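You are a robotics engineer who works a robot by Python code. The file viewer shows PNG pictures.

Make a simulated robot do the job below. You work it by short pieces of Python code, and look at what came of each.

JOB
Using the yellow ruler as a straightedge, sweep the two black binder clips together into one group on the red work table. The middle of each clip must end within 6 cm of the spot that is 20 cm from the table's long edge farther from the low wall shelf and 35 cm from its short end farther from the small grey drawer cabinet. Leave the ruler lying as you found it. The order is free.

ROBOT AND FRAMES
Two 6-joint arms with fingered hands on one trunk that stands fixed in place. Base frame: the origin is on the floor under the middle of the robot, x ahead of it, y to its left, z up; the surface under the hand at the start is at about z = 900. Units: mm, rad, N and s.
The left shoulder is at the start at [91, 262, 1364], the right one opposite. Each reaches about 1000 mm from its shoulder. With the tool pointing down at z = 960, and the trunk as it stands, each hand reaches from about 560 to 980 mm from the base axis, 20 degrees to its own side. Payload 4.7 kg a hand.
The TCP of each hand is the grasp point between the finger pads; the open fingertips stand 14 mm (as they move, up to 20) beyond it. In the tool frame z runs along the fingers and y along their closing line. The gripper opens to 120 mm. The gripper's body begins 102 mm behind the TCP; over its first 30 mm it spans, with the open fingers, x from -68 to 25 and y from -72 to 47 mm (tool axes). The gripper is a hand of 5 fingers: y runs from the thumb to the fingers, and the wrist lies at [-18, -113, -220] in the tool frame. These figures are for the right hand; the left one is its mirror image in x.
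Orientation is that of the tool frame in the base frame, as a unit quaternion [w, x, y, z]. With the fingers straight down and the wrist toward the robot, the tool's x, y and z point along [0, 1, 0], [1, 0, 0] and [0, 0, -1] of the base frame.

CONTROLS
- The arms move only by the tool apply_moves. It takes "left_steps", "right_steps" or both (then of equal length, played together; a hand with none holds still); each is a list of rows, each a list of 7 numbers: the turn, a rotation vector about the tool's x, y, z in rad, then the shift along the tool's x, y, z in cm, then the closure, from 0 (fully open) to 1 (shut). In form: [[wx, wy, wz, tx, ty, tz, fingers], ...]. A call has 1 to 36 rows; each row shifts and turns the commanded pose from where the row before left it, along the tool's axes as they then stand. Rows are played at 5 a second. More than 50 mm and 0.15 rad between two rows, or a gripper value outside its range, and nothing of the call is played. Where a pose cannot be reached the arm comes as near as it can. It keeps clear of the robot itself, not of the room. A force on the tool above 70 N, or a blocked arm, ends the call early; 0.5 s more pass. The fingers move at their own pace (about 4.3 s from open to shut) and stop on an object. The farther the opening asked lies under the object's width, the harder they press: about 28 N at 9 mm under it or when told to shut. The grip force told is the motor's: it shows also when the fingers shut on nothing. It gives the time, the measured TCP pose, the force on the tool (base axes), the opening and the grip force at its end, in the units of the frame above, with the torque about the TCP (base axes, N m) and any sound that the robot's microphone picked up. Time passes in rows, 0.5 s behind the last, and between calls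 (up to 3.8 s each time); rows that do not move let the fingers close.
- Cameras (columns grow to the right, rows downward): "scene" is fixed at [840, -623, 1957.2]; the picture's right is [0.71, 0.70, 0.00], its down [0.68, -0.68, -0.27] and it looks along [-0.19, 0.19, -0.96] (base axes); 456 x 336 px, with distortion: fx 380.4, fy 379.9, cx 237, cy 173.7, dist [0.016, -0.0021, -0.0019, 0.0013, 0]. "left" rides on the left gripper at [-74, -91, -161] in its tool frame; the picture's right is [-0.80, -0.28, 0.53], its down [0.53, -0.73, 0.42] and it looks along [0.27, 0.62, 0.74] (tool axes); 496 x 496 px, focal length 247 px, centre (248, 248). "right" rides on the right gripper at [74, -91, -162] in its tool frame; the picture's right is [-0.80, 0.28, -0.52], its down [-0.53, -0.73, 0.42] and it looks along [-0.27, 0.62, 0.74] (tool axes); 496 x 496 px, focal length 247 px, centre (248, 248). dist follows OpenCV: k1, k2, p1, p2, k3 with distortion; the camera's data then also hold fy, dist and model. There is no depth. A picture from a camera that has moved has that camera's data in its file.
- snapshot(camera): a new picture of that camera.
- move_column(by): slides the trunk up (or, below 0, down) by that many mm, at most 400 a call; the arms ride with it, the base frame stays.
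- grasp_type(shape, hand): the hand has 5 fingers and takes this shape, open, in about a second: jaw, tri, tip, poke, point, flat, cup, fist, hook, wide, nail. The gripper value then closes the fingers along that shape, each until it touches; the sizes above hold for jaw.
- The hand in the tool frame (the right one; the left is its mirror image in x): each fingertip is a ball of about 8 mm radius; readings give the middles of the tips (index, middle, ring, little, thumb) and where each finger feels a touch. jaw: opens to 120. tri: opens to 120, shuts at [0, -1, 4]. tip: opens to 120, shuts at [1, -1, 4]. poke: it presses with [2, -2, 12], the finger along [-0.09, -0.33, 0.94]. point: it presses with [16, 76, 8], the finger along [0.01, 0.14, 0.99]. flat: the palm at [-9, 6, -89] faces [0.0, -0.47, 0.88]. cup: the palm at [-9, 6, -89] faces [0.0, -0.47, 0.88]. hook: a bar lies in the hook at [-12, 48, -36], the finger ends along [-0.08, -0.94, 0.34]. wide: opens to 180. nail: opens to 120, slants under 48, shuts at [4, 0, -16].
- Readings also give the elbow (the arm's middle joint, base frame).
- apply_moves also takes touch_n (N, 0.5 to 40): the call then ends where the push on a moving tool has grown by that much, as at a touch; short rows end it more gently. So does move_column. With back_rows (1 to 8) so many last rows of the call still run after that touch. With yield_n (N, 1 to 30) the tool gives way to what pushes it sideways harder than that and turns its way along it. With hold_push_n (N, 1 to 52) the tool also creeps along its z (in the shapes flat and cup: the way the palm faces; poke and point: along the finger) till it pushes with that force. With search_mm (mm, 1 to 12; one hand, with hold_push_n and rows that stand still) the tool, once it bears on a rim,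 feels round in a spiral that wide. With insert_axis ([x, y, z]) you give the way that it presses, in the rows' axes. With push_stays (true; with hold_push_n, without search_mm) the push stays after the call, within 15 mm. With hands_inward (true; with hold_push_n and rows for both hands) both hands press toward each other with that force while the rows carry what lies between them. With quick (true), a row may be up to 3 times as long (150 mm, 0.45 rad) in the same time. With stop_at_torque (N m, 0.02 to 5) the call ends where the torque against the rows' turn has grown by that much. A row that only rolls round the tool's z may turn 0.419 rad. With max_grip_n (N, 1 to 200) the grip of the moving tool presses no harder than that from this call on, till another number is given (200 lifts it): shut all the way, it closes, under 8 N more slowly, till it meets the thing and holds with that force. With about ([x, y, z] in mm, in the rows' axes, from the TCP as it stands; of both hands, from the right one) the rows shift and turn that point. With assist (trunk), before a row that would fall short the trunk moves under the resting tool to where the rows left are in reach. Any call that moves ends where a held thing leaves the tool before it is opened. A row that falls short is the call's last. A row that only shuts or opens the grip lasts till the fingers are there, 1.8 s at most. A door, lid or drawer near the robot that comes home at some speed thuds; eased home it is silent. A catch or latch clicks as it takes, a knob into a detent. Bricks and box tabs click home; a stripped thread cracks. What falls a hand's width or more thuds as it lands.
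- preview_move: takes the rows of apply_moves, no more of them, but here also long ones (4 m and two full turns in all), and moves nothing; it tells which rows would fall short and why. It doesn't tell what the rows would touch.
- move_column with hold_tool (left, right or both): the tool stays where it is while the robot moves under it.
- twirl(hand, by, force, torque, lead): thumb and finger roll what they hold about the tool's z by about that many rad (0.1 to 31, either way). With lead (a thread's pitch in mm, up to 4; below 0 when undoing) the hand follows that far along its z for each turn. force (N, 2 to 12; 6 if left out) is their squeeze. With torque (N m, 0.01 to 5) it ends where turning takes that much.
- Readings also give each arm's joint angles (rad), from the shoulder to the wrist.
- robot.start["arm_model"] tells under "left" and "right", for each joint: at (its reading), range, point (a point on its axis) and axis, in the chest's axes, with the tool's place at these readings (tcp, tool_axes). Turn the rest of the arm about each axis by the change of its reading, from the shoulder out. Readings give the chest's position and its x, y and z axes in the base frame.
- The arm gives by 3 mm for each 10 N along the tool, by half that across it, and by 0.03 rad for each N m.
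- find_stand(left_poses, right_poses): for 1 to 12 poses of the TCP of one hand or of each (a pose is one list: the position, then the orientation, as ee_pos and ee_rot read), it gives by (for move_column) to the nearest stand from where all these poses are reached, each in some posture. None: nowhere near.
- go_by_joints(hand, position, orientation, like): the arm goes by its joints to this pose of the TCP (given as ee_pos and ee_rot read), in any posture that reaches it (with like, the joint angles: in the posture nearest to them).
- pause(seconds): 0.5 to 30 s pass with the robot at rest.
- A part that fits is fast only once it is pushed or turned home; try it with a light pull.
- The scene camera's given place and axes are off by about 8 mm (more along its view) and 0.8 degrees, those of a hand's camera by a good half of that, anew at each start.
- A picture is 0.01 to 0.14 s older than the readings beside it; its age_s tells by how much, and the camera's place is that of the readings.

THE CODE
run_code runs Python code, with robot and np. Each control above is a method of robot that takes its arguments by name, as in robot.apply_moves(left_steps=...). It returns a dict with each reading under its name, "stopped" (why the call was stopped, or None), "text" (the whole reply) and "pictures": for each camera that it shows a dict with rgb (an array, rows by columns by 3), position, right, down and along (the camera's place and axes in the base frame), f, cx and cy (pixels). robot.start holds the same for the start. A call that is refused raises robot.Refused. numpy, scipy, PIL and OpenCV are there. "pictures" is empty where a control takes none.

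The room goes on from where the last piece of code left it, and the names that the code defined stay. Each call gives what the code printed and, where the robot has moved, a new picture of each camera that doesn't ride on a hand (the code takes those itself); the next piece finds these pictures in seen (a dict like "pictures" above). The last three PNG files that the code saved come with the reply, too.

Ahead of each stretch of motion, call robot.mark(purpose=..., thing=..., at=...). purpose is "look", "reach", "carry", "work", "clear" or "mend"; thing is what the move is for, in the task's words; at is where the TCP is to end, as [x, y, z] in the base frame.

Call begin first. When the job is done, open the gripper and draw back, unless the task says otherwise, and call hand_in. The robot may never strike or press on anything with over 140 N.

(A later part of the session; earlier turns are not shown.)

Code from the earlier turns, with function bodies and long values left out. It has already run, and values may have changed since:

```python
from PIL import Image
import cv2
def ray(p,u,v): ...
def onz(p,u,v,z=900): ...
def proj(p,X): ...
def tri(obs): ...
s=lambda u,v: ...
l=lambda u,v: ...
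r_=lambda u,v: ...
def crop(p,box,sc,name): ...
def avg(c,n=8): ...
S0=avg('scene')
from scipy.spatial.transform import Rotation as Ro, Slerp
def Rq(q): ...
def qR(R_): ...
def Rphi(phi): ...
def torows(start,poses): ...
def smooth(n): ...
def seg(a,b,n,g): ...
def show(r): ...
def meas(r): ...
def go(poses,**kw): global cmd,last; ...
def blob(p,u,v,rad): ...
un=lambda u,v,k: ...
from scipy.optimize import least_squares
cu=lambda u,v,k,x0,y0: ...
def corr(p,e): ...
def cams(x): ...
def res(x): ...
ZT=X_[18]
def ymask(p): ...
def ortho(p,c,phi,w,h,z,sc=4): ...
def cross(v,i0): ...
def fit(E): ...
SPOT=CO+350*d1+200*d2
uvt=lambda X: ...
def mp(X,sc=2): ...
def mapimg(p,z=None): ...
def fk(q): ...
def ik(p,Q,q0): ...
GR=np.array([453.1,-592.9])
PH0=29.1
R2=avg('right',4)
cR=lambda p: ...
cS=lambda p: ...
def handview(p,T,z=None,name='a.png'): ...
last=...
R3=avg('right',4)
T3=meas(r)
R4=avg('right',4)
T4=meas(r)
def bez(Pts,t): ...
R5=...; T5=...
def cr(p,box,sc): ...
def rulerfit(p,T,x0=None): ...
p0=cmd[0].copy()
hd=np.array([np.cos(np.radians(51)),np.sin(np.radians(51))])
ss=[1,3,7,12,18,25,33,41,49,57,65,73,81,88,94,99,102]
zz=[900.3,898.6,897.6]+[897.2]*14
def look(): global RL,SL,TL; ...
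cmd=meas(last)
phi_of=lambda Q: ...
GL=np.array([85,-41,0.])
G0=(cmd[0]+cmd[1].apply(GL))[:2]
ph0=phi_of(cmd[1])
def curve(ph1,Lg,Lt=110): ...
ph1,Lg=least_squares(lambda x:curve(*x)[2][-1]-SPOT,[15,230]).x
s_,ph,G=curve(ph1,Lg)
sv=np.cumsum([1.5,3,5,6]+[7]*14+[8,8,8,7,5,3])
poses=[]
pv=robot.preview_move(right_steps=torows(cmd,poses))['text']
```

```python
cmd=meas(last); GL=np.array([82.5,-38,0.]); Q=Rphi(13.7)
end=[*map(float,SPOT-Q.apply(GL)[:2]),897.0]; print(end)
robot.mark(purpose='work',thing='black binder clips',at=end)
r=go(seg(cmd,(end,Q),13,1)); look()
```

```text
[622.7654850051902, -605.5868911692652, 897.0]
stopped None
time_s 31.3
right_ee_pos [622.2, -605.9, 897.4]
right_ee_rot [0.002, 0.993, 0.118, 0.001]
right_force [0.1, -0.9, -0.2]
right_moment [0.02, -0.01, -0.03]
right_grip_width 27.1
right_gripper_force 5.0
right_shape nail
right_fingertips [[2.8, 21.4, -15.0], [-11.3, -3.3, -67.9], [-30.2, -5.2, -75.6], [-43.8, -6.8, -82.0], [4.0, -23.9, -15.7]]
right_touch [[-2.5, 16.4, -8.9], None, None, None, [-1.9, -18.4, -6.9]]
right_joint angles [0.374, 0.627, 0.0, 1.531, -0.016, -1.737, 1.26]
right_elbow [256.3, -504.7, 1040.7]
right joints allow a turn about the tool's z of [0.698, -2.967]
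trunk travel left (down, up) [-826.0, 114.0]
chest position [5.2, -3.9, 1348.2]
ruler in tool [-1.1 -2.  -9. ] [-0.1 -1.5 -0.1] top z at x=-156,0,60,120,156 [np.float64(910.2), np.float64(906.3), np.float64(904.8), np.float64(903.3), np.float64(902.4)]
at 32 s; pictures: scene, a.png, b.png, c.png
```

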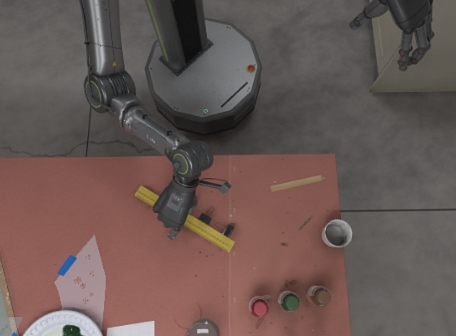

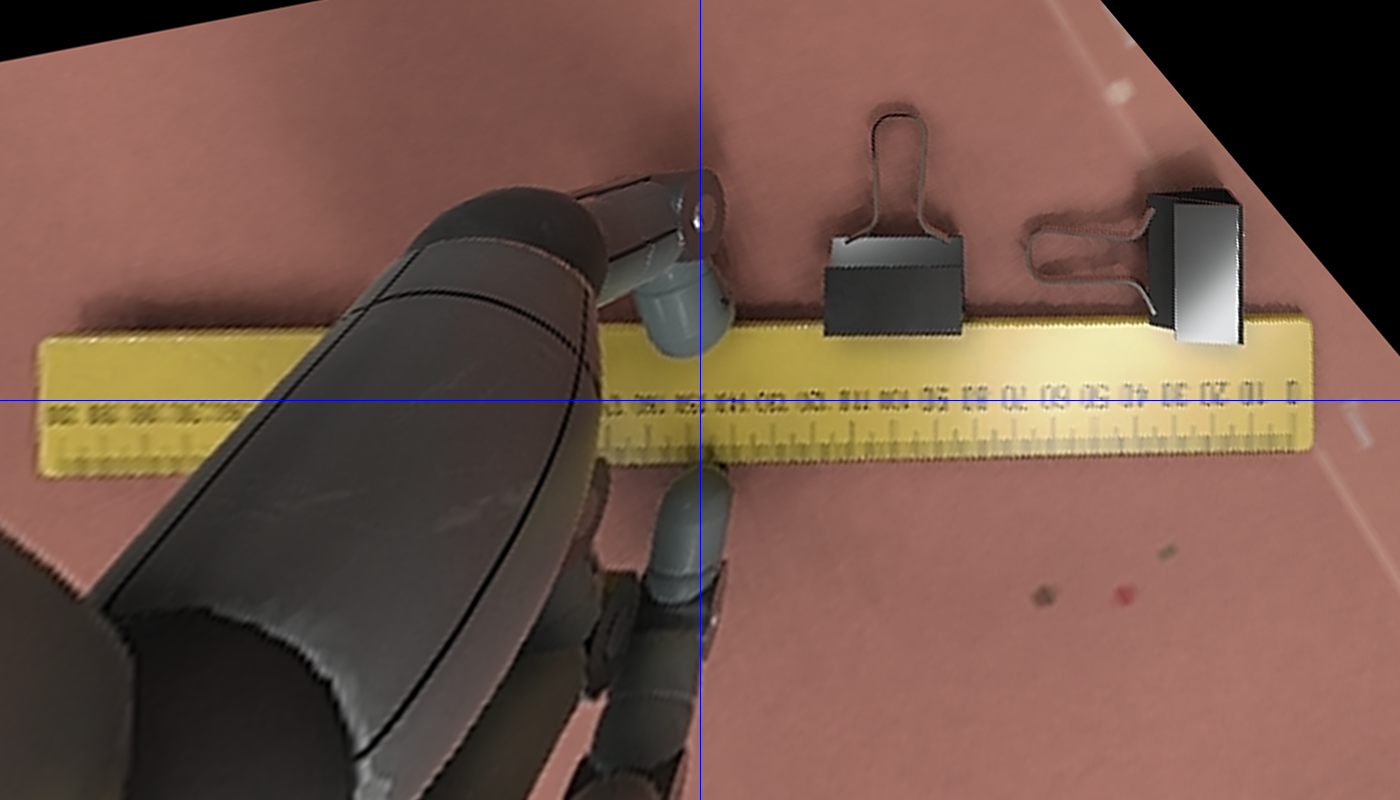

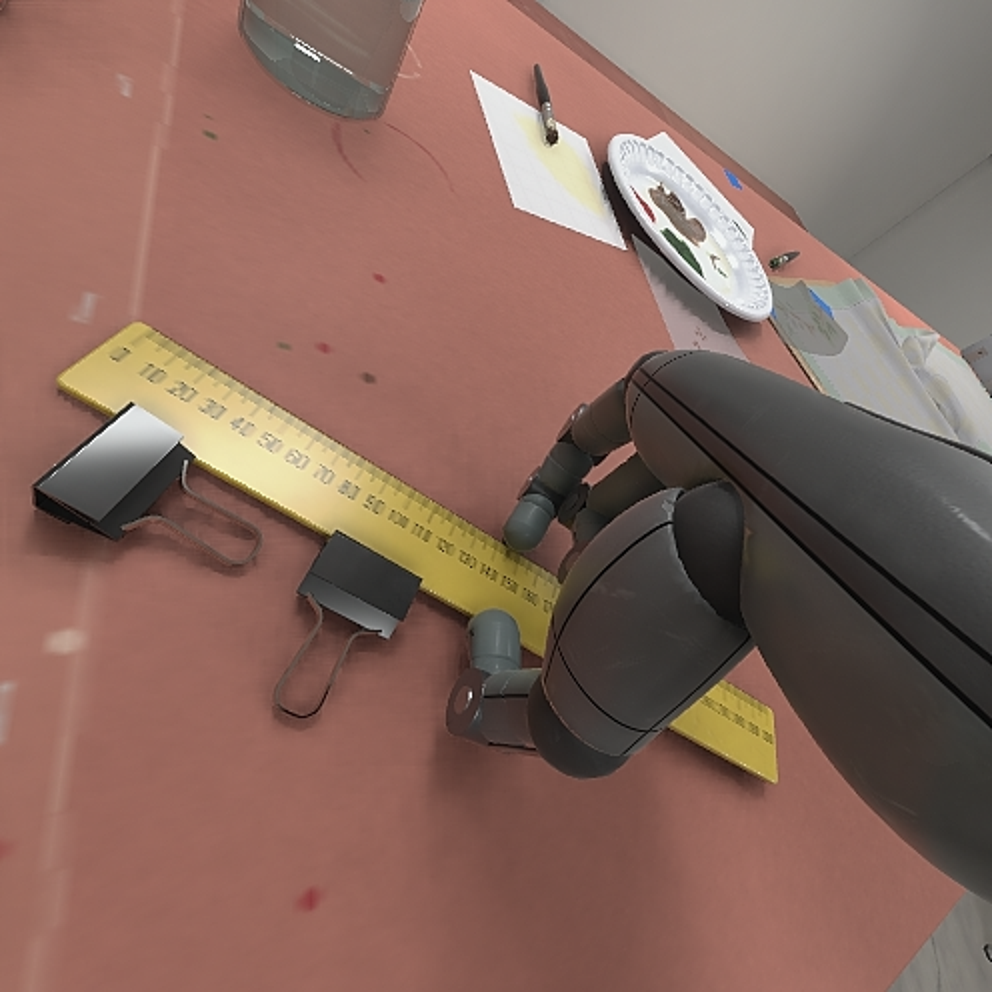

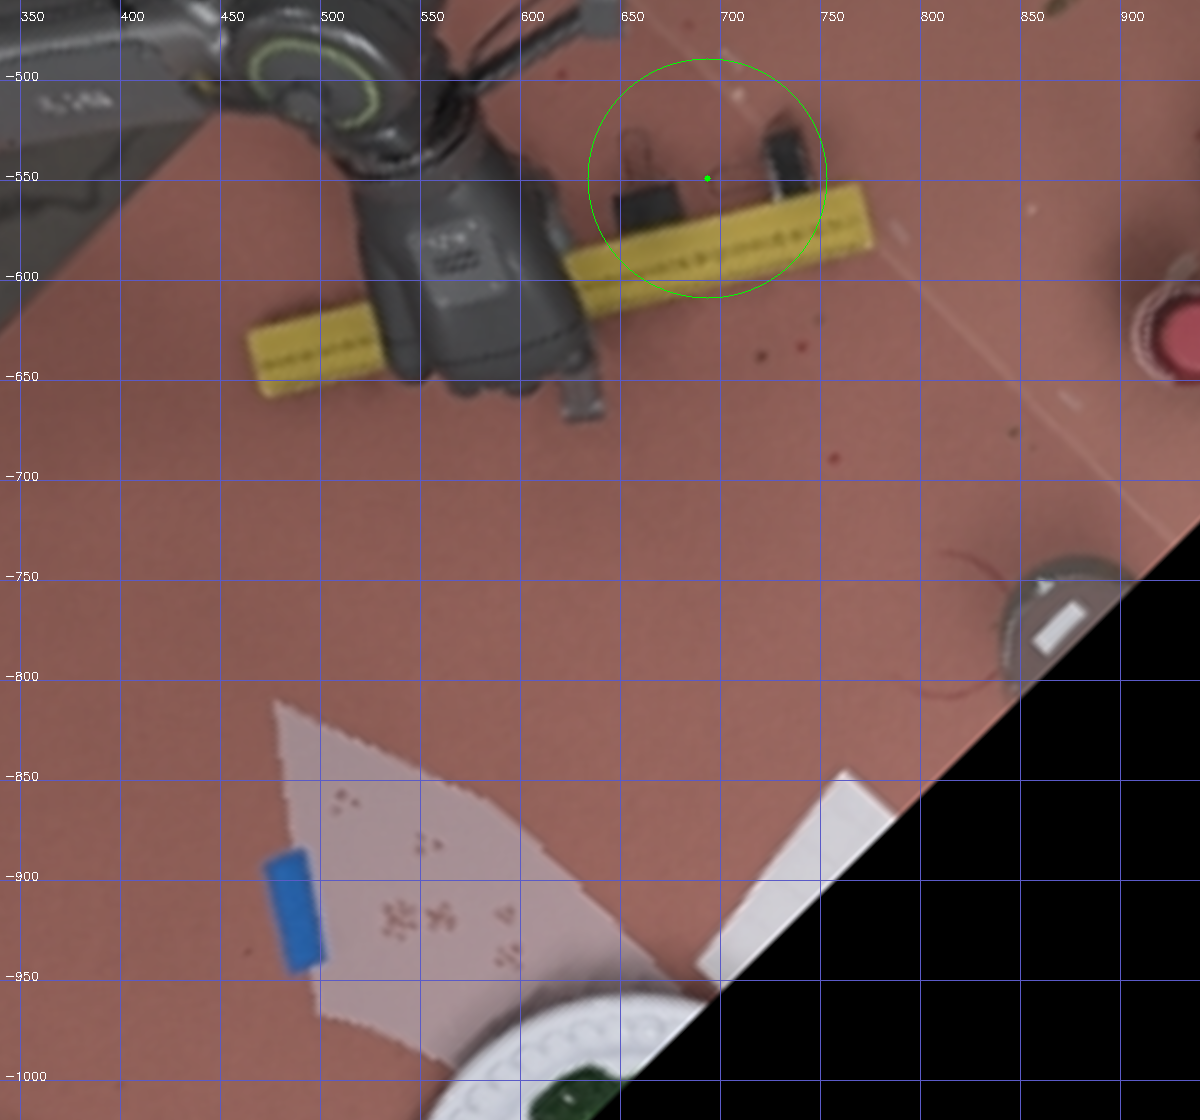

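```python
cmd=meas(last)
ctrl=[[*cmd[0],13.6],[625,-650,908,13.6],[500,-640,935,17],[456,-595,922,29],[455.4,-593.7,897,29]]
path=[bez(ctrl,t) for t in smooth(18)]
cc=np.array([[647,-558],[651,-578],[683,-570],[728,-561],[747,-555],[651,-527]])
ds=[]
for w in path:
    loc=Rphi(w[3]).inv().apply(np.c_[cc-w[:2],np.zeros(len(cc))])
    ds.append(np.hypot(np.clip(abs(loc[:,0])-157,0,None),np.clip(abs(loc[:,1]+2)-17,0,None)).min())
print(np.array(ds))
poses=[(w[:3],Rphi(w[3]),1) for w in path]
pv=robot.preview_move(right_steps=torows(cmd,poses))['text'];print(pv)
if pv.startswith('every row') and min(ds[3:])>6:
    robot.mark(purpose='carry',thing='yellow ruler',at=[455.4,-593.7,894])
    r=go(poses); look()
```

```text
[ 1.1  4.5  9.1 13.1 14.8 12.6  9.   0.   0.   0.  11.8 26.  38.7 47.
 49.7 50.8 51.1 51.1]
every row is in reach
right fingertips at the last pose, as now bent (base frame): [[469.0, -611.0, 912.0], [445.0, -596.0, 965.0], [427.0, -602.0, 973.0], [414.0, -608.0, 979.0], [446.0, -571.0, 913.0]]
at 32 s; pictures: scene
```

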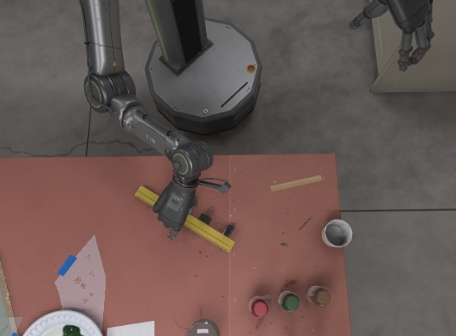

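```python
ctrl=[[*cmd[0],13.6],[620,-652,908,13.6],[490,-662,935,11],[452,-602,922,26],[455.4,-593.7,897,29]]
path=[bez(ctrl,t) for t in smooth(18)]
ds=[]
for w in path:
    loc=Rphi(w[3]).inv().apply(np.c_[cc-w[:2],np.zeros(len(cc))])
    ds.append(np.hypot(np.clip(abs(loc[:,0])-157,0,None),np.clip(abs(loc[:,1]+2)-17,0,None)).min())
print(np.array(ds))
poses=[(w[:3],Rphi(w[3]),1) for w in path]
pv=robot.preview_move(right_steps=torows(cmd,poses))['text'];print(pv)
if pv.startswith('every row') and min(ds[3:])>10:
    robot.mark(purpose='carry',thing='yellow ruler',at=[455.4,-593.7,894])
    r=go(poses); look()
    Image.fromarray(np.vstack([ortho(cR(p),GR,PH0,350,90,ZT+3.5) for p in (R2,RL)]+[ortho(cS(p),GR,PH0,350,90,ZT+3.5) for p in (S0,SL)])).save('a.png')
```

```text
[ 1.1  4.8 10.  15.5 19.7 20.9 19.9 11.6  0.   4.2 17.3 28.4 37.  44.9
 50.2 51.1 51.2 51.1]
every row is in reach
right fingertips at the last pose, as now bent (base frame): [[469.0, -611.0, 912.0], [445.0, -596.0, 965.0], [426.0, -602.0, 973.0], [414.0, -608.0, 979.0], [446.0, -571.0, 913.0]]
at 32 s; pictures: scene
```

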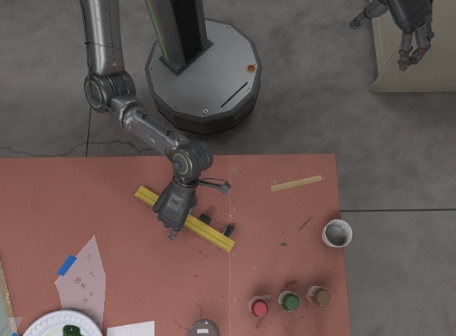

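```python
def clear(path):
    ds=[]
    for w in path:
        loc=Rphi(w[3]).inv().apply(np.c_[cc-w[:2],np.zeros(len(cc))])
        ds.append(np.hypot(np.clip(abs(loc[:,0])-157,0,None),np.clip(abs(loc[:,1]+2)-17,0,None)).min())
    return np.array(ds)
for k in range(0,40,3):
    ctrl=[[*cmd[0],13.6],[615,-652,908,13.6],[470,-662-k,932,13],[445,-605-k/2,920,24],[455.4,-593.7,897,29]]
    dm=clear([bez(ctrl,t) for t in np.linspace(.13,1,100)]).min()
    if dm>15: break
print(k,dm)
poses=[(w[:3],Rphi(w[3]),1) for w in [bez(ctrl,t) for t in smooth(18)]]
pv=robot.preview_move(right_steps=torows(cmd,poses))['text'];print(pv)
if pv.startswith('every row') and dm>15:
    robot.mark(purpose='carry',thing='yellow ruler',at=[455.4,-593.7,894])
    r=go(poses); look()
    Image.fromarray(np.vstack([ortho(cR(p),GR,PH0,350,70,ZT+3.5) for p in (R2,RL)]+[ortho(cS(p),GR,PH0,350,70,ZT+3.5) for p in (S0,SL)])).save('a.png')
```

```text
39 13.607524142977143
every row is in reach
right fingertips at the last pose, as now bent (base frame): [[469.0, -611.0, 912.0], [445.0, -596.0, 965.0], [427.0, -602.0, 973.0], [414.0, -608.0, 979.0], [446.0, -571.0, 913.0]]
at 32 s; pictures: scene
```

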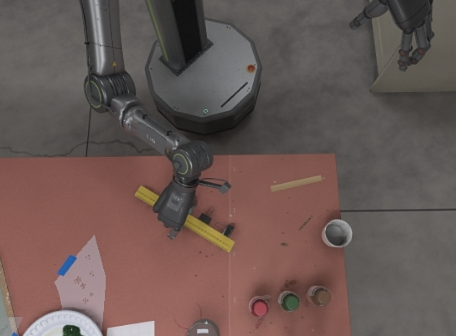

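```python
for k in range(0,40,3):
    ctrl=[[*cmd[0],13.6],[615,-652,908,13.6],[470,-662-k,932,13],[445,-605-k/2,920,24],[455.4,-593.7,897,29]]
    dm=clear([bez(ctrl,t) for t in np.linspace(.22,1,100)]).min()
    if dm>14: break
path=[bez(ctrl,t) for t in smooth(18)]
print(k,dm,clear(path))
poses=[(w[:3],Rphi(w[3]),1) for w in path]
pv=robot.preview_move(right_steps=torows(cmd,poses))['text'];print(pv)
if pv.startswith('every row') and dm>14:
    robot.mark(purpose='carry',thing='yellow ruler',at=[455.4,-593.7,894])
    r=go(poses); look()
    Image.fromarray(np.vstack([ortho(cR(p),GR,PH0,350,70,ZT+3.5) for p in (R2,RL)]+[ortho(cS(p),GR,PH0,350,70,ZT+3.5) for p in (S0,SL)])).save('a.png')
```

```text
39 13.611075355628442 [ 1.1  4.8 10.5 17.1 23.3 28.8 29.9 25.7 15.2 20.7 32.7 38.9 43.2 45.8
 49.3 52.1 51.4 51.1]
every row is in reach
right fingertips at the last pose, as now bent (base frame): [[469.0, -611.0, 912.0], [445.0, -596.0, 965.0], [427.0, -602.0, 973.0], [414.0, -608.0, 979.0], [446.0, -571.0, 913.0]]
at 32 s; pictures: scene
```

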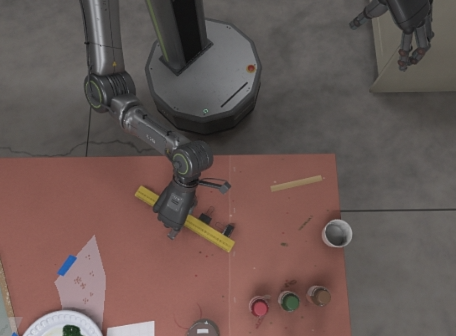

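```python
ctrl=[[*cmd[0]],[615,-652,908],[470,-670,932],[448,-608,920],[455.4,-593.7,897]]
def pt(t):
    u=np.clip((t-.4)/.6,0,1); return np.r_[bez(ctrl,t),13.6+15.4*(3*u*u-2*u**3)]
dm=clear([pt(t) for t in np.linspace(.22,1,100)]).min()
path=[pt(t) for t in smooth(18)]
print(dm,clear(path))
poses=[(w[:3],Rphi(w[3]),1) for w in path]
pv=robot.preview_move(right_steps=torows(cmd,poses))['text'];print(pv)
if pv.startswith('every row') and dm>10:
    robot.mark(purpose='carry',thing='yellow ruler',at=[455.4,-593.7,894])
    r=go(poses); look()
    Image.fromarray(np.vstack([ortho(cR(p),GR,PH0,350,70,ZT+3.5) for p in (R2,RL)]+[ortho(cS(p),GR,PH0,350,70,ZT+3.5) for p in (S0,SL)])).save('a.png')
```

```text
2.6360996935175347 [ 1.1  4.6  9.7 15.1 19.5 22.6 21.9 17.1  6.1 14.4 26.2 35.6 41.6 47.9
 51.9 52.  51.4 51.1]
every row is in reach
right fingertips at the last pose, as now bent (base frame): [[469.0, -610.0, 912.0], [444.0, -595.0, 965.0], [426.0, -602.0, 973.0], [414.0, -608.0, 979.0], [446.0, -571.0, 913.0]]
at 32 s; pictures: scene
```

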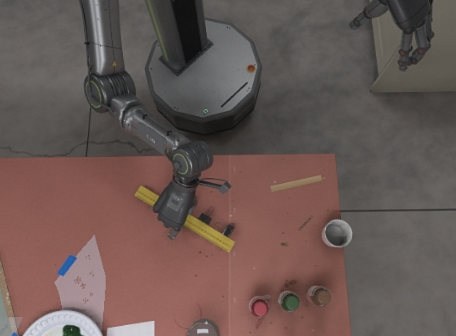

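```python
ctrl=[[*cmd[0]],[615,-648,908],[470,-703,932],[447,-628,920],[455.4,-593.7,897]]
dm=clear([pt(t) for t in np.linspace(.22,1,100)]).min()
path=[pt(t) for t in smooth(18)]
print(dm,clear(path))
poses=[(w[:3],Rphi(w[3]),1) for w in path]
pv=robot.preview_move(right_steps=torows(cmd,poses))['text'];print(pv)
if pv.startswith('every row') and dm>10:
    robot.mark(purpose='carry',thing='yellow ruler',at=[455.4,-593.7,894])
    r=go(poses); look()
    Image.fromarray(np.vstack([ortho(cR(p),GR,PH0,350,70,ZT+3.5) for p in (R2,RL)]+[ortho(cS(p),GR,PH0,350,70,ZT+3.5) for p in (S0,SL)])).save('a.png')
```

```text
17.97944088512309 [ 0.9  4.4  9.6 16.  22.4 28.8 31.6 30.3 21.9 20.5 32.6 38.5 43.1 46.5
 50.3 52.4 51.5 51.1]
every row is in reach
right fingertips at the last pose, as now bent (base frame): [[469.0, -611.0, 912.0], [445.0, -596.0, 965.0], [427.0, -602.0, 973.0], [414.0, -608.0, 979.0], [446.0, -571.0, 913.0]]
stopped None
time_s 35.4
right_ee_pos [456.5, -591.4, 896.4]
right_ee_rot [-0.002, 0.968, 0.25, -0.001]
right_force [0.8, -0.4, -1.1]
right_moment [0.0, 0.02, 0.01]
right_grip_width 27.2
right_gripper_force 4.8
right_shape nail
right_fingertips [[2.8, 21.4, -15.0], [-11.3, -3.3, -67.9], [-30.2, -5.2, -75.6], [-43.8, -6.8, -82.0], [1.9, -23.4, -15.7]]
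right_touch [[-2.4, 16.1, -7.5], None, None, None, [-2.2, -17.9, -7.1]]
right_joint angles [-0.082, 0.836, 0.0, 2.056, 0.229, -1.669, 1.293]
right_elbow [70.3, -583.6, 1063.2]
right joints allow a turn about the tool's z of [0.349, -3.142]
trunk travel left (down, up) [-826.0, 114.0]
chest position [3.9, -4.3, 1350.5]
ruler in tool [-73.    3.1 -69.7] [-3.3 38.1 -1.6] top z at x=-156,0,60,120,156 [np.float64(869.2), np.float64(965.1), np.float64(1002.0), np.float64(1038.9), np.float64(1061.1)]
at 35 s; pictures: scene, b.png, c.png, a.png
```

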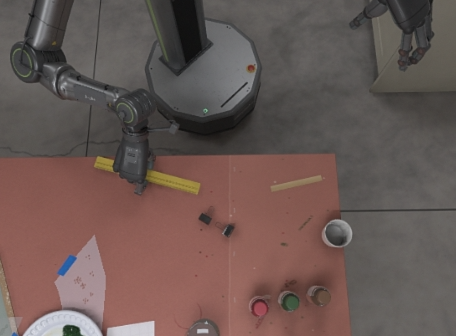

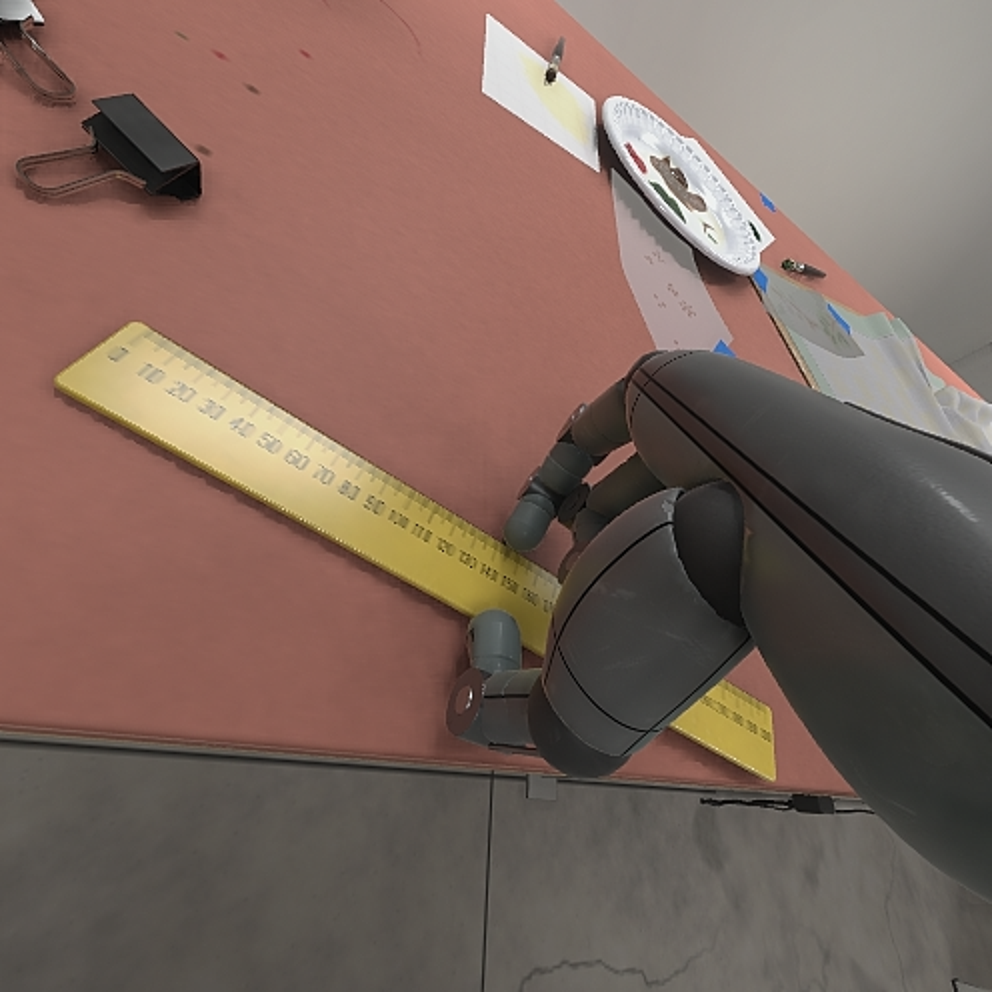

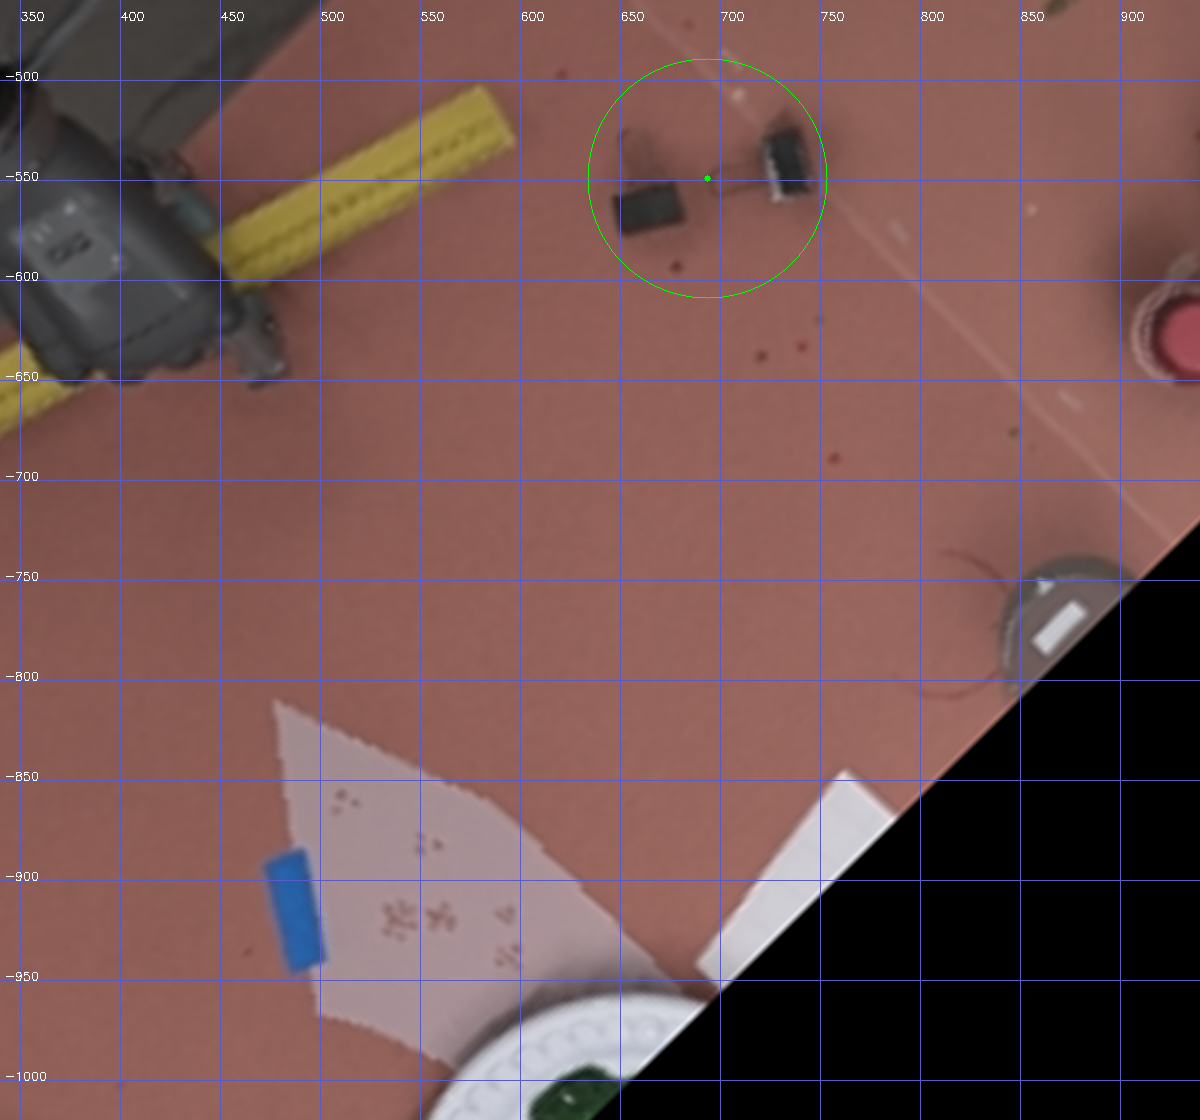

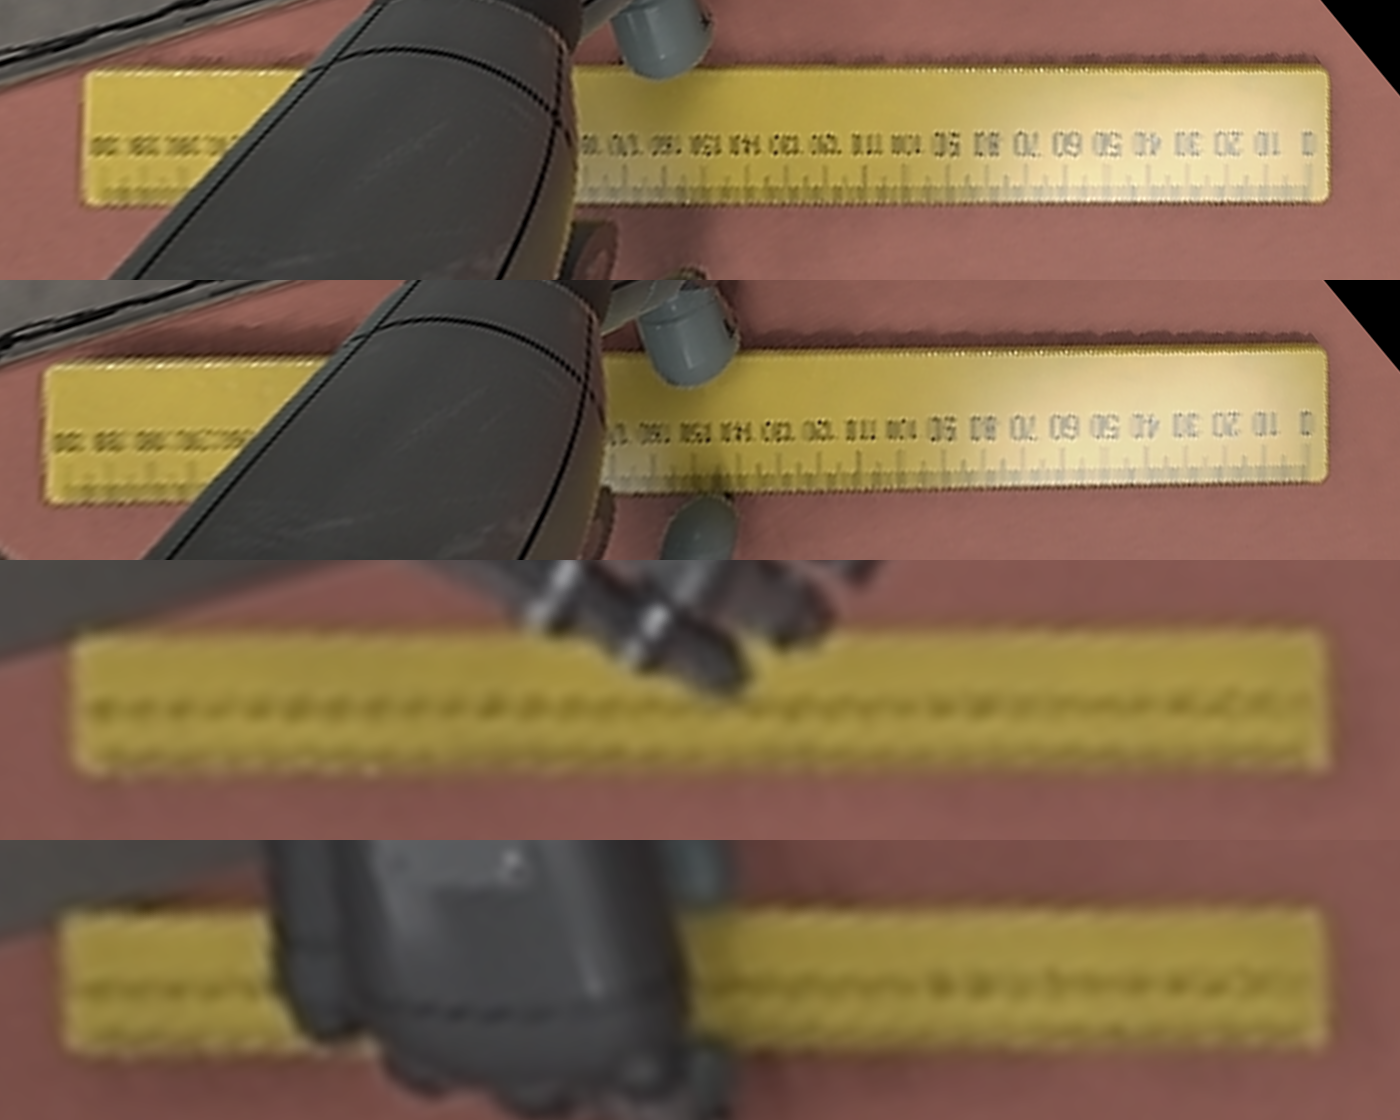

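```python
cmd=meas(last); Q=cmd[1]; p=cmd[0].copy()
r=go([(p+[0,0,-1.2],Q,1),(p+[0,0,-2.0],Q,1)])
robot.mark(purpose='clear',thing='yellow ruler',at=[440,-560,1020])
r=robot.apply_moves(right_steps=[[0,0,0,0,0,0,.61]]); show(r); last=r
RL=avg('right',4); crop(RL,(0,0,496,496),2,'b.png')
Image.fromarray(np.vstack([ortho(cR(p),GR,PH0,350,90,ZT+3.5) for p in (R2,RL)])).save('a.png')
```

```text
stopped None
time_s 36.4
right_ee_pos [455.7, -592.8, 895.5]
right_ee_rot [-0.002, 0.968, 0.25, -0.001]
right_force [-0.6, -0.4, 0.0]
right_moment [0.0, -0.01, -0.01]
right_grip_width 27.2
right_gripper_force 5.6
right_shape nail
right_fingertips [[2.8, 21.4, -15.0], [-11.3, -3.3, -67.9], [-30.2, -5.2, -75.6], [-43.8, -6.8, -82.0], [1.9, -23.4, -15.7]]
right_touch [[-1.7, 16.0, -8.3], None, None, None, [-1.9, -17.8, -6.9]]
right_joint angles [-0.084, 0.836, 0.0, 2.054, 0.229, -1.663, 1.295]
right_elbow [68.6, -587.1, 1061.9]
right joints allow a turn about the tool's z of [0.349, -3.142]
trunk travel left (down, up) [-826.0, 114.0]
chest position [3.8, -4.4, 1350.5]
stopped None
time_s 38.0
right_ee_pos [455.0, -593.4, 894.9]
right_ee_rot [-0.002, 0.968, 0.25, -0.001]
right_force [0.6, 0.4, -0.9]
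right_mean force [-0.07, 0.29, 0.01]
right_moment [-0.01, -0.04, 0.0]
right_grip_width 47.0
right_gripper_force 0.2
right_shape nail
right_fingertips [[1.8, 31.8, -15.4], [-11.6, -4.5, -55.6], [-30.6, -8.7, -66.9], [-44.1, -9.5, -74.6], [1.2, -33.2, -16.0]]
right_joint angles [-0.084, 0.834, 0.0, 2.053, 0.227, -1.663, 1.293]
right_elbow [70.4, -583.1, 1061.4]
right joints allow a turn about the tool's z of [0.349, -3.142]
trunk travel left (down, up) [-826.0, 114.0]
chest position [3.9, -4.3, 1350.5]
at 38 s; pictures: scene, b.png, a.png
```

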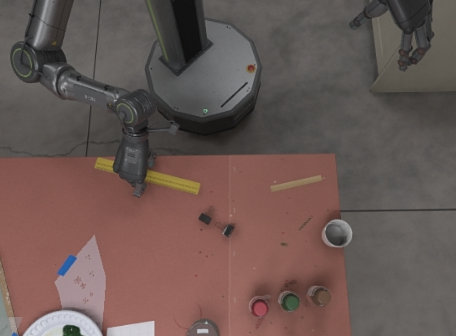

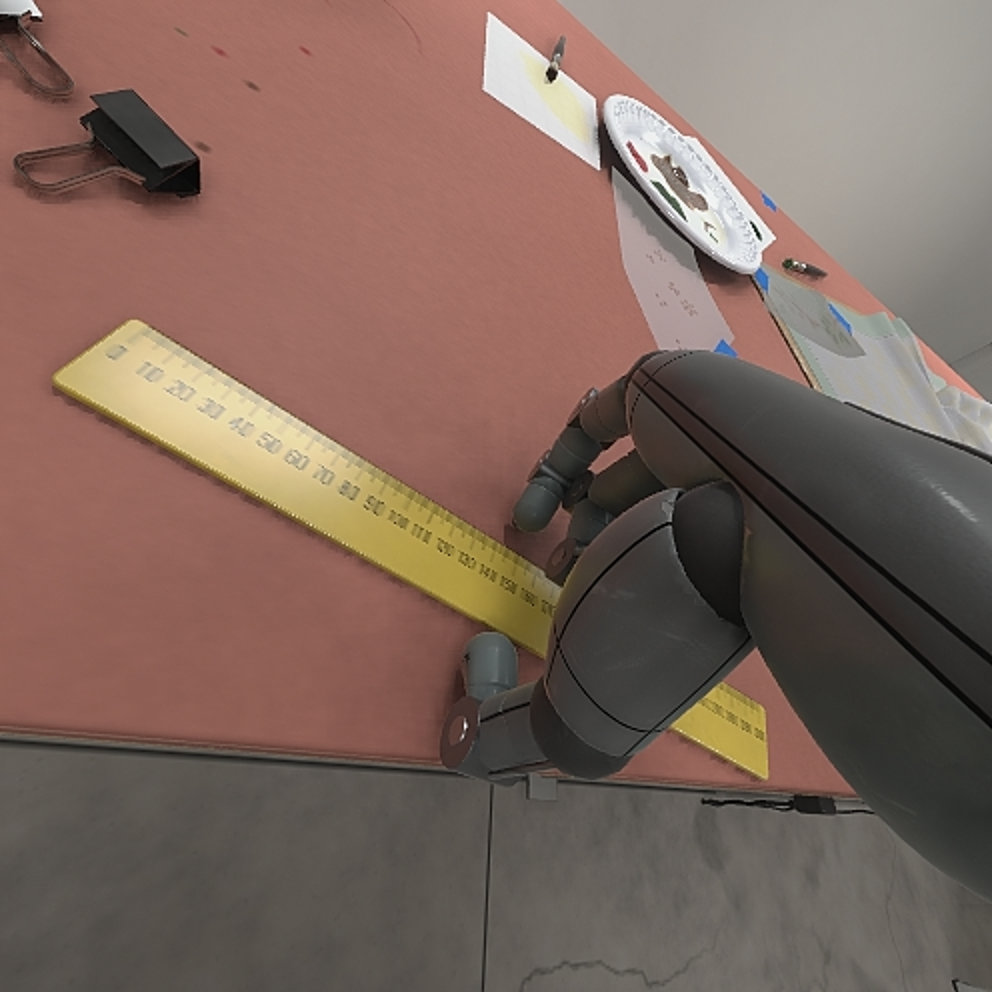

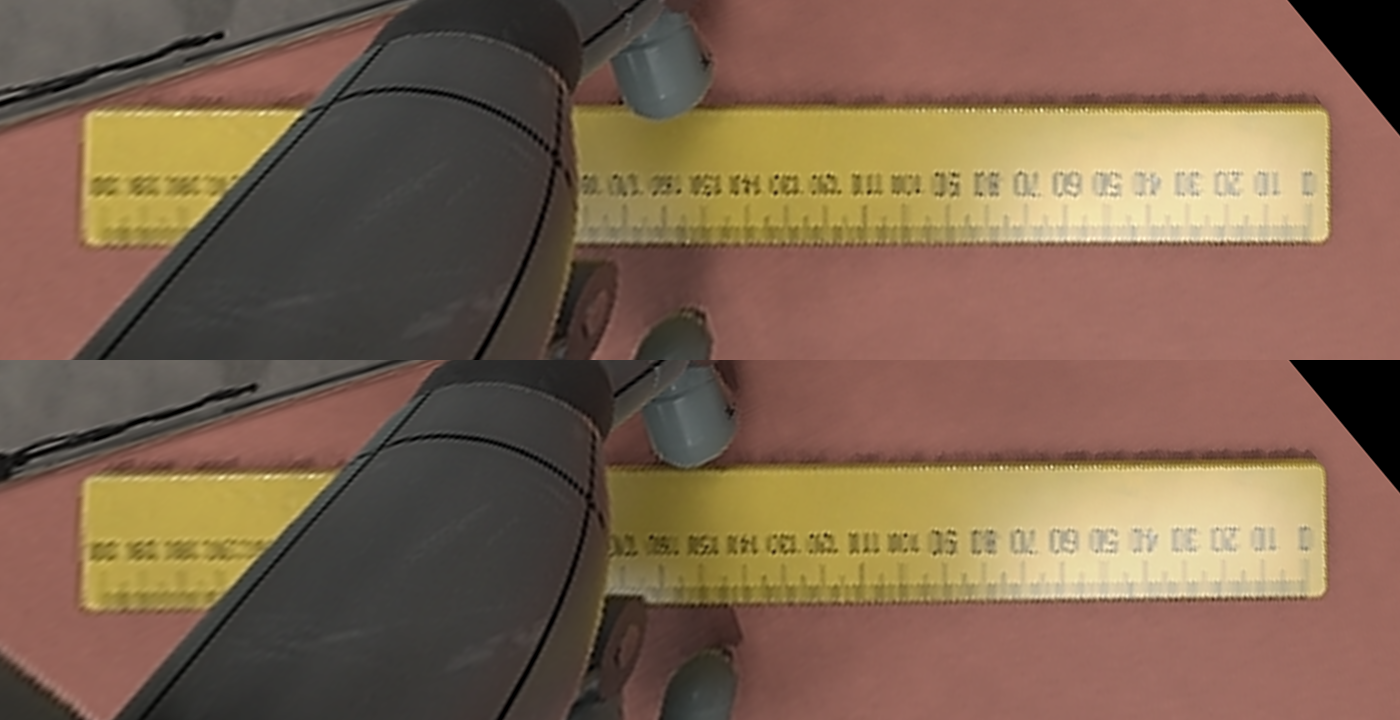

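```python
cmd=meas(last)
ctrl=[[*cmd[0],29],[455,-593.4,960,29],[450,-585,1010,38],[440,-560,1045,55]]
path=[bez(ctrl,t) for t in smooth(14)]
poses=[(w[:3],Rphi(w[3]),.61 if w[2]<915 else 0) for w in path]
pv=robot.preview_move(right_steps=torows(cmd,poses))['text'];print(pv)
if pv.startswith('every row'):
    robot.mark(purpose='clear',thing='yellow ruler',at=[440,-560,1045])
    r=go(poses)
SF=avg('scene'); RF=avg('right',4)
crop(SF,(0,0,456,336),3,'a.png'); Image.fromarray(mapimg(cR(RF))).save('b.png'); crop(RF,(0,0,496,496),2,'c.png')
for uv in ((205,218),(229,230)):
    X=onz(cS(SF),*blob(SF,*uv,9),ZT+10); print(uvt(X),np.linalg.norm(X[:2]-SPOT))
```

```text
every row is in reach
right fingertips at the last pose, as now bent (base frame): [[468.0, -576.0, 1061.0], [430.0, -565.0, 1101.0], [415.0, -578.0, 1112.0], [407.0, -590.0, 1120.0], [414.0, -539.0, 1061.0]]
stopped None
time_s 41.2
right_ee_pos [439.7, -560.0, 1045.8]
right_ee_rot [0.002, 0.888, 0.46, -0.001]
right_force [0.1, 0.6, -0.6]
right_moment [-0.03, 0.01, -0.01]
right_grip_width 117.4
right_gripper_force 0.2
right_shape nail
right_fingertips [[-0.2, 65.9, 3.6], [-11.6, -4.5, -55.6], [-29.9, -8.7, -65.8], [-42.1, -9.6, -73.1], [-1.1, -69.7, 2.8]]
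right_joint angles [-0.188, 1.429, 0.0, 2.337, 0.707, -1.389, 1.384]
right_elbow [63.4, -687.8, 1285.7]
right joints allow a turn about the tool's z of [0.349, -0.524]
trunk travel left (down, up) [-826.0, 114.0]
chest position [3.8, -4.6, 1350.5]
[381.5 190. ] 33.09330492030184
[315.5 222.8] 41.30309305158523
at 41 s; pictures: scene, a.png, b.png, c.png
```

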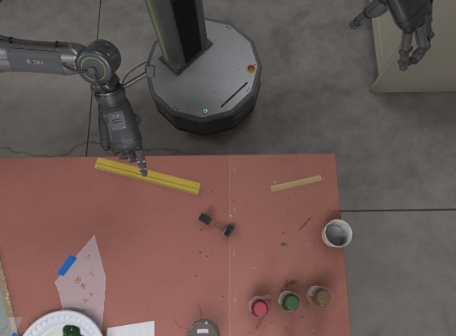

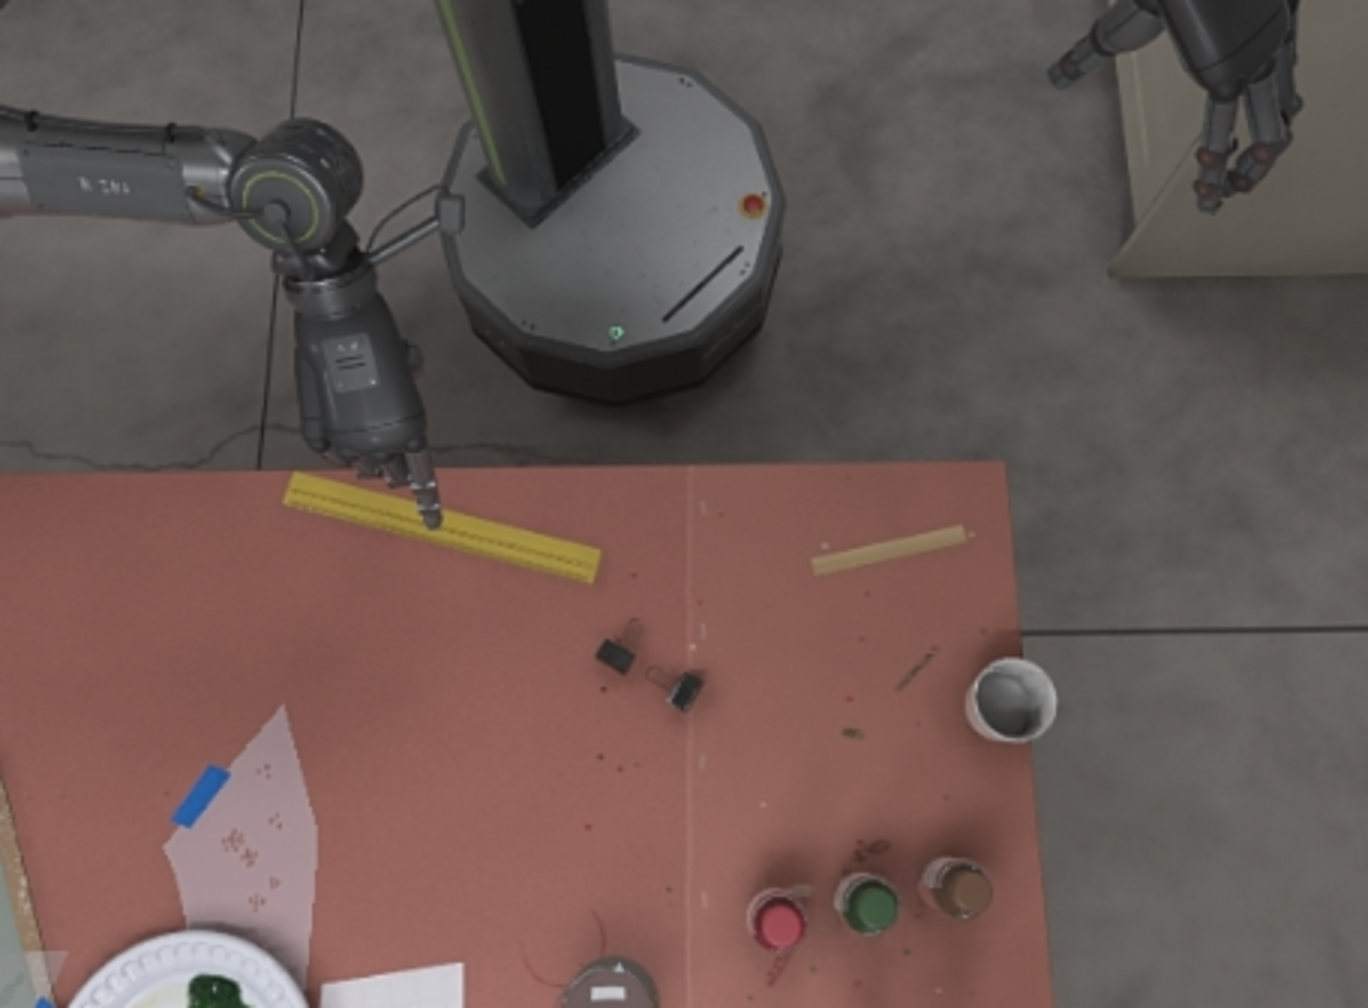

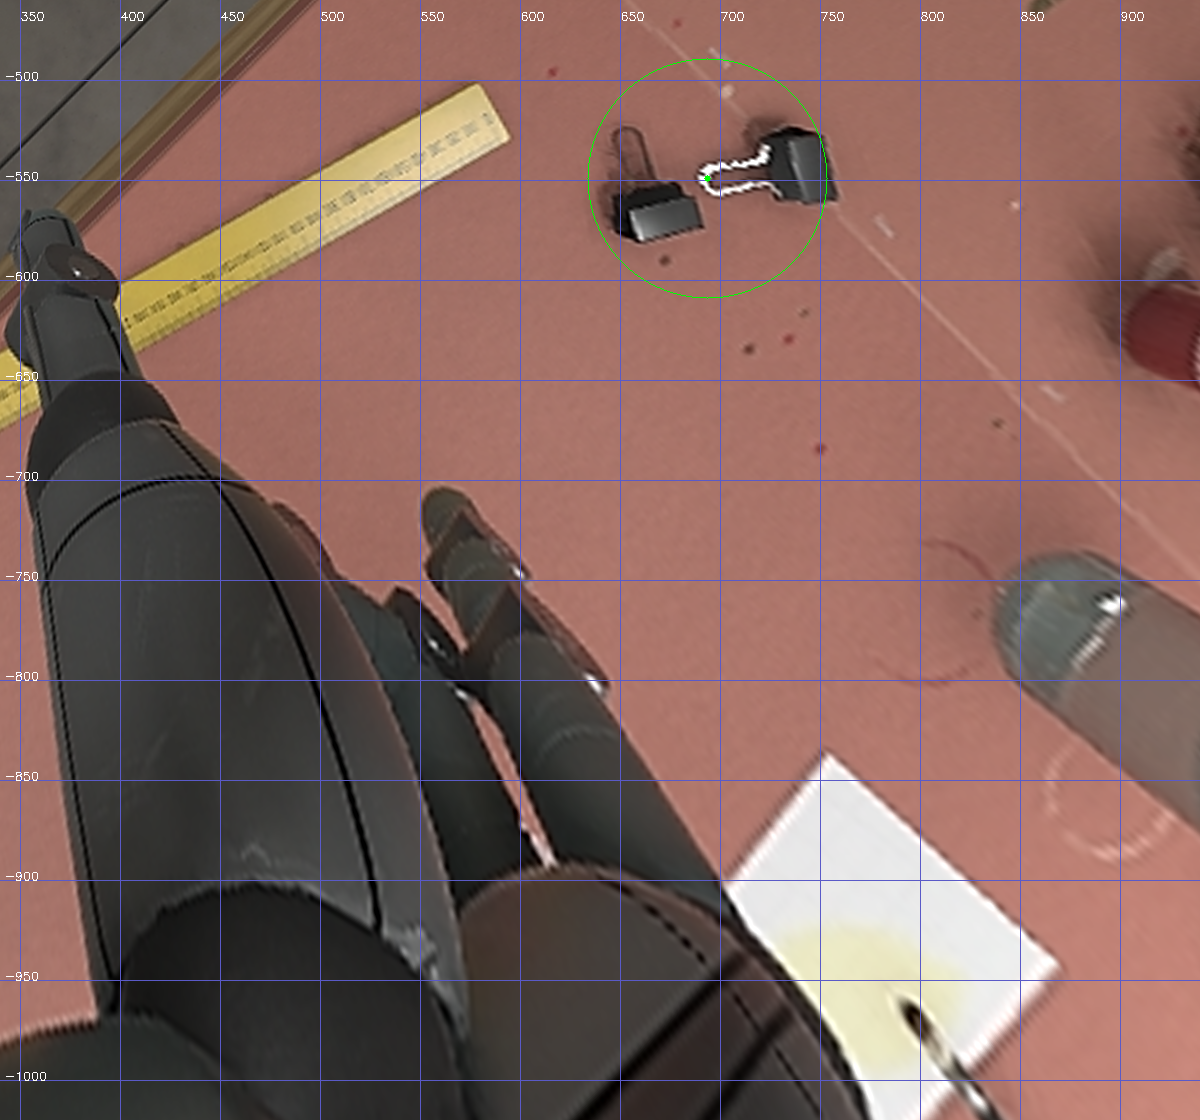

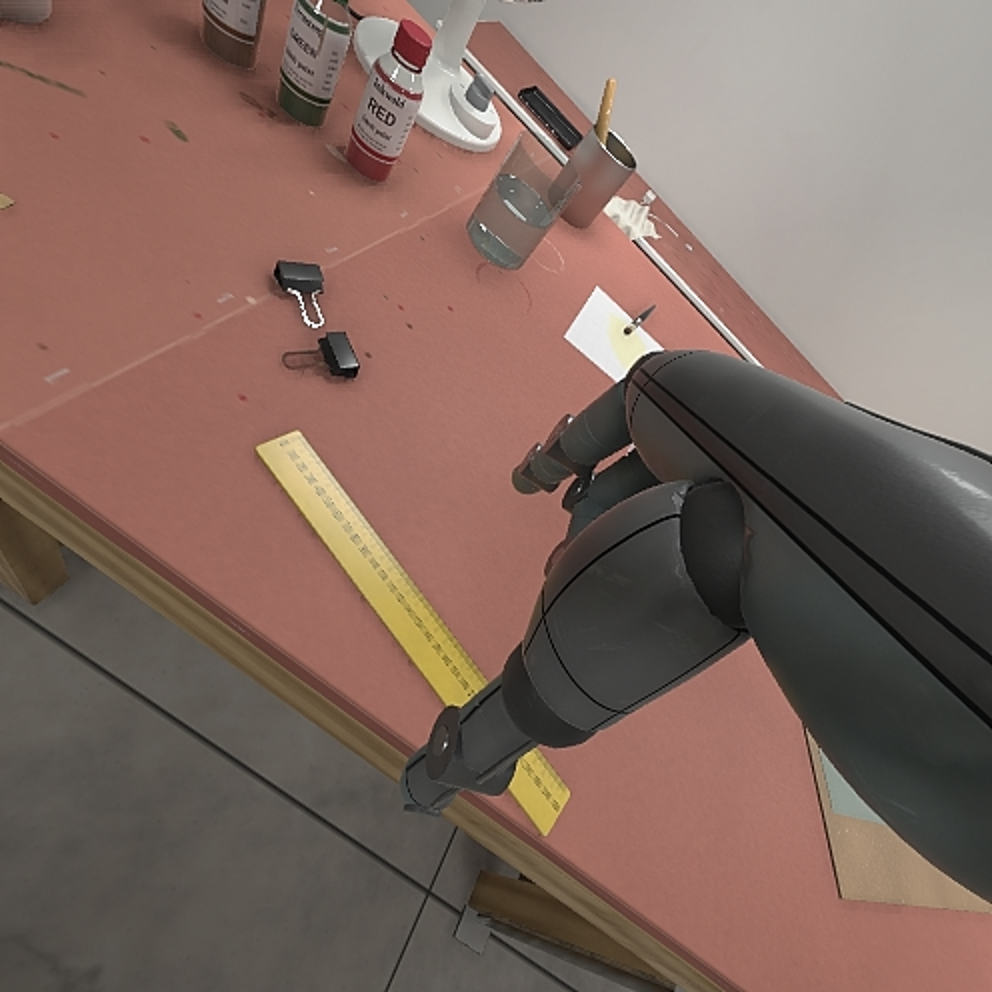

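Request:
hand_in()

```text
Handed in.
```

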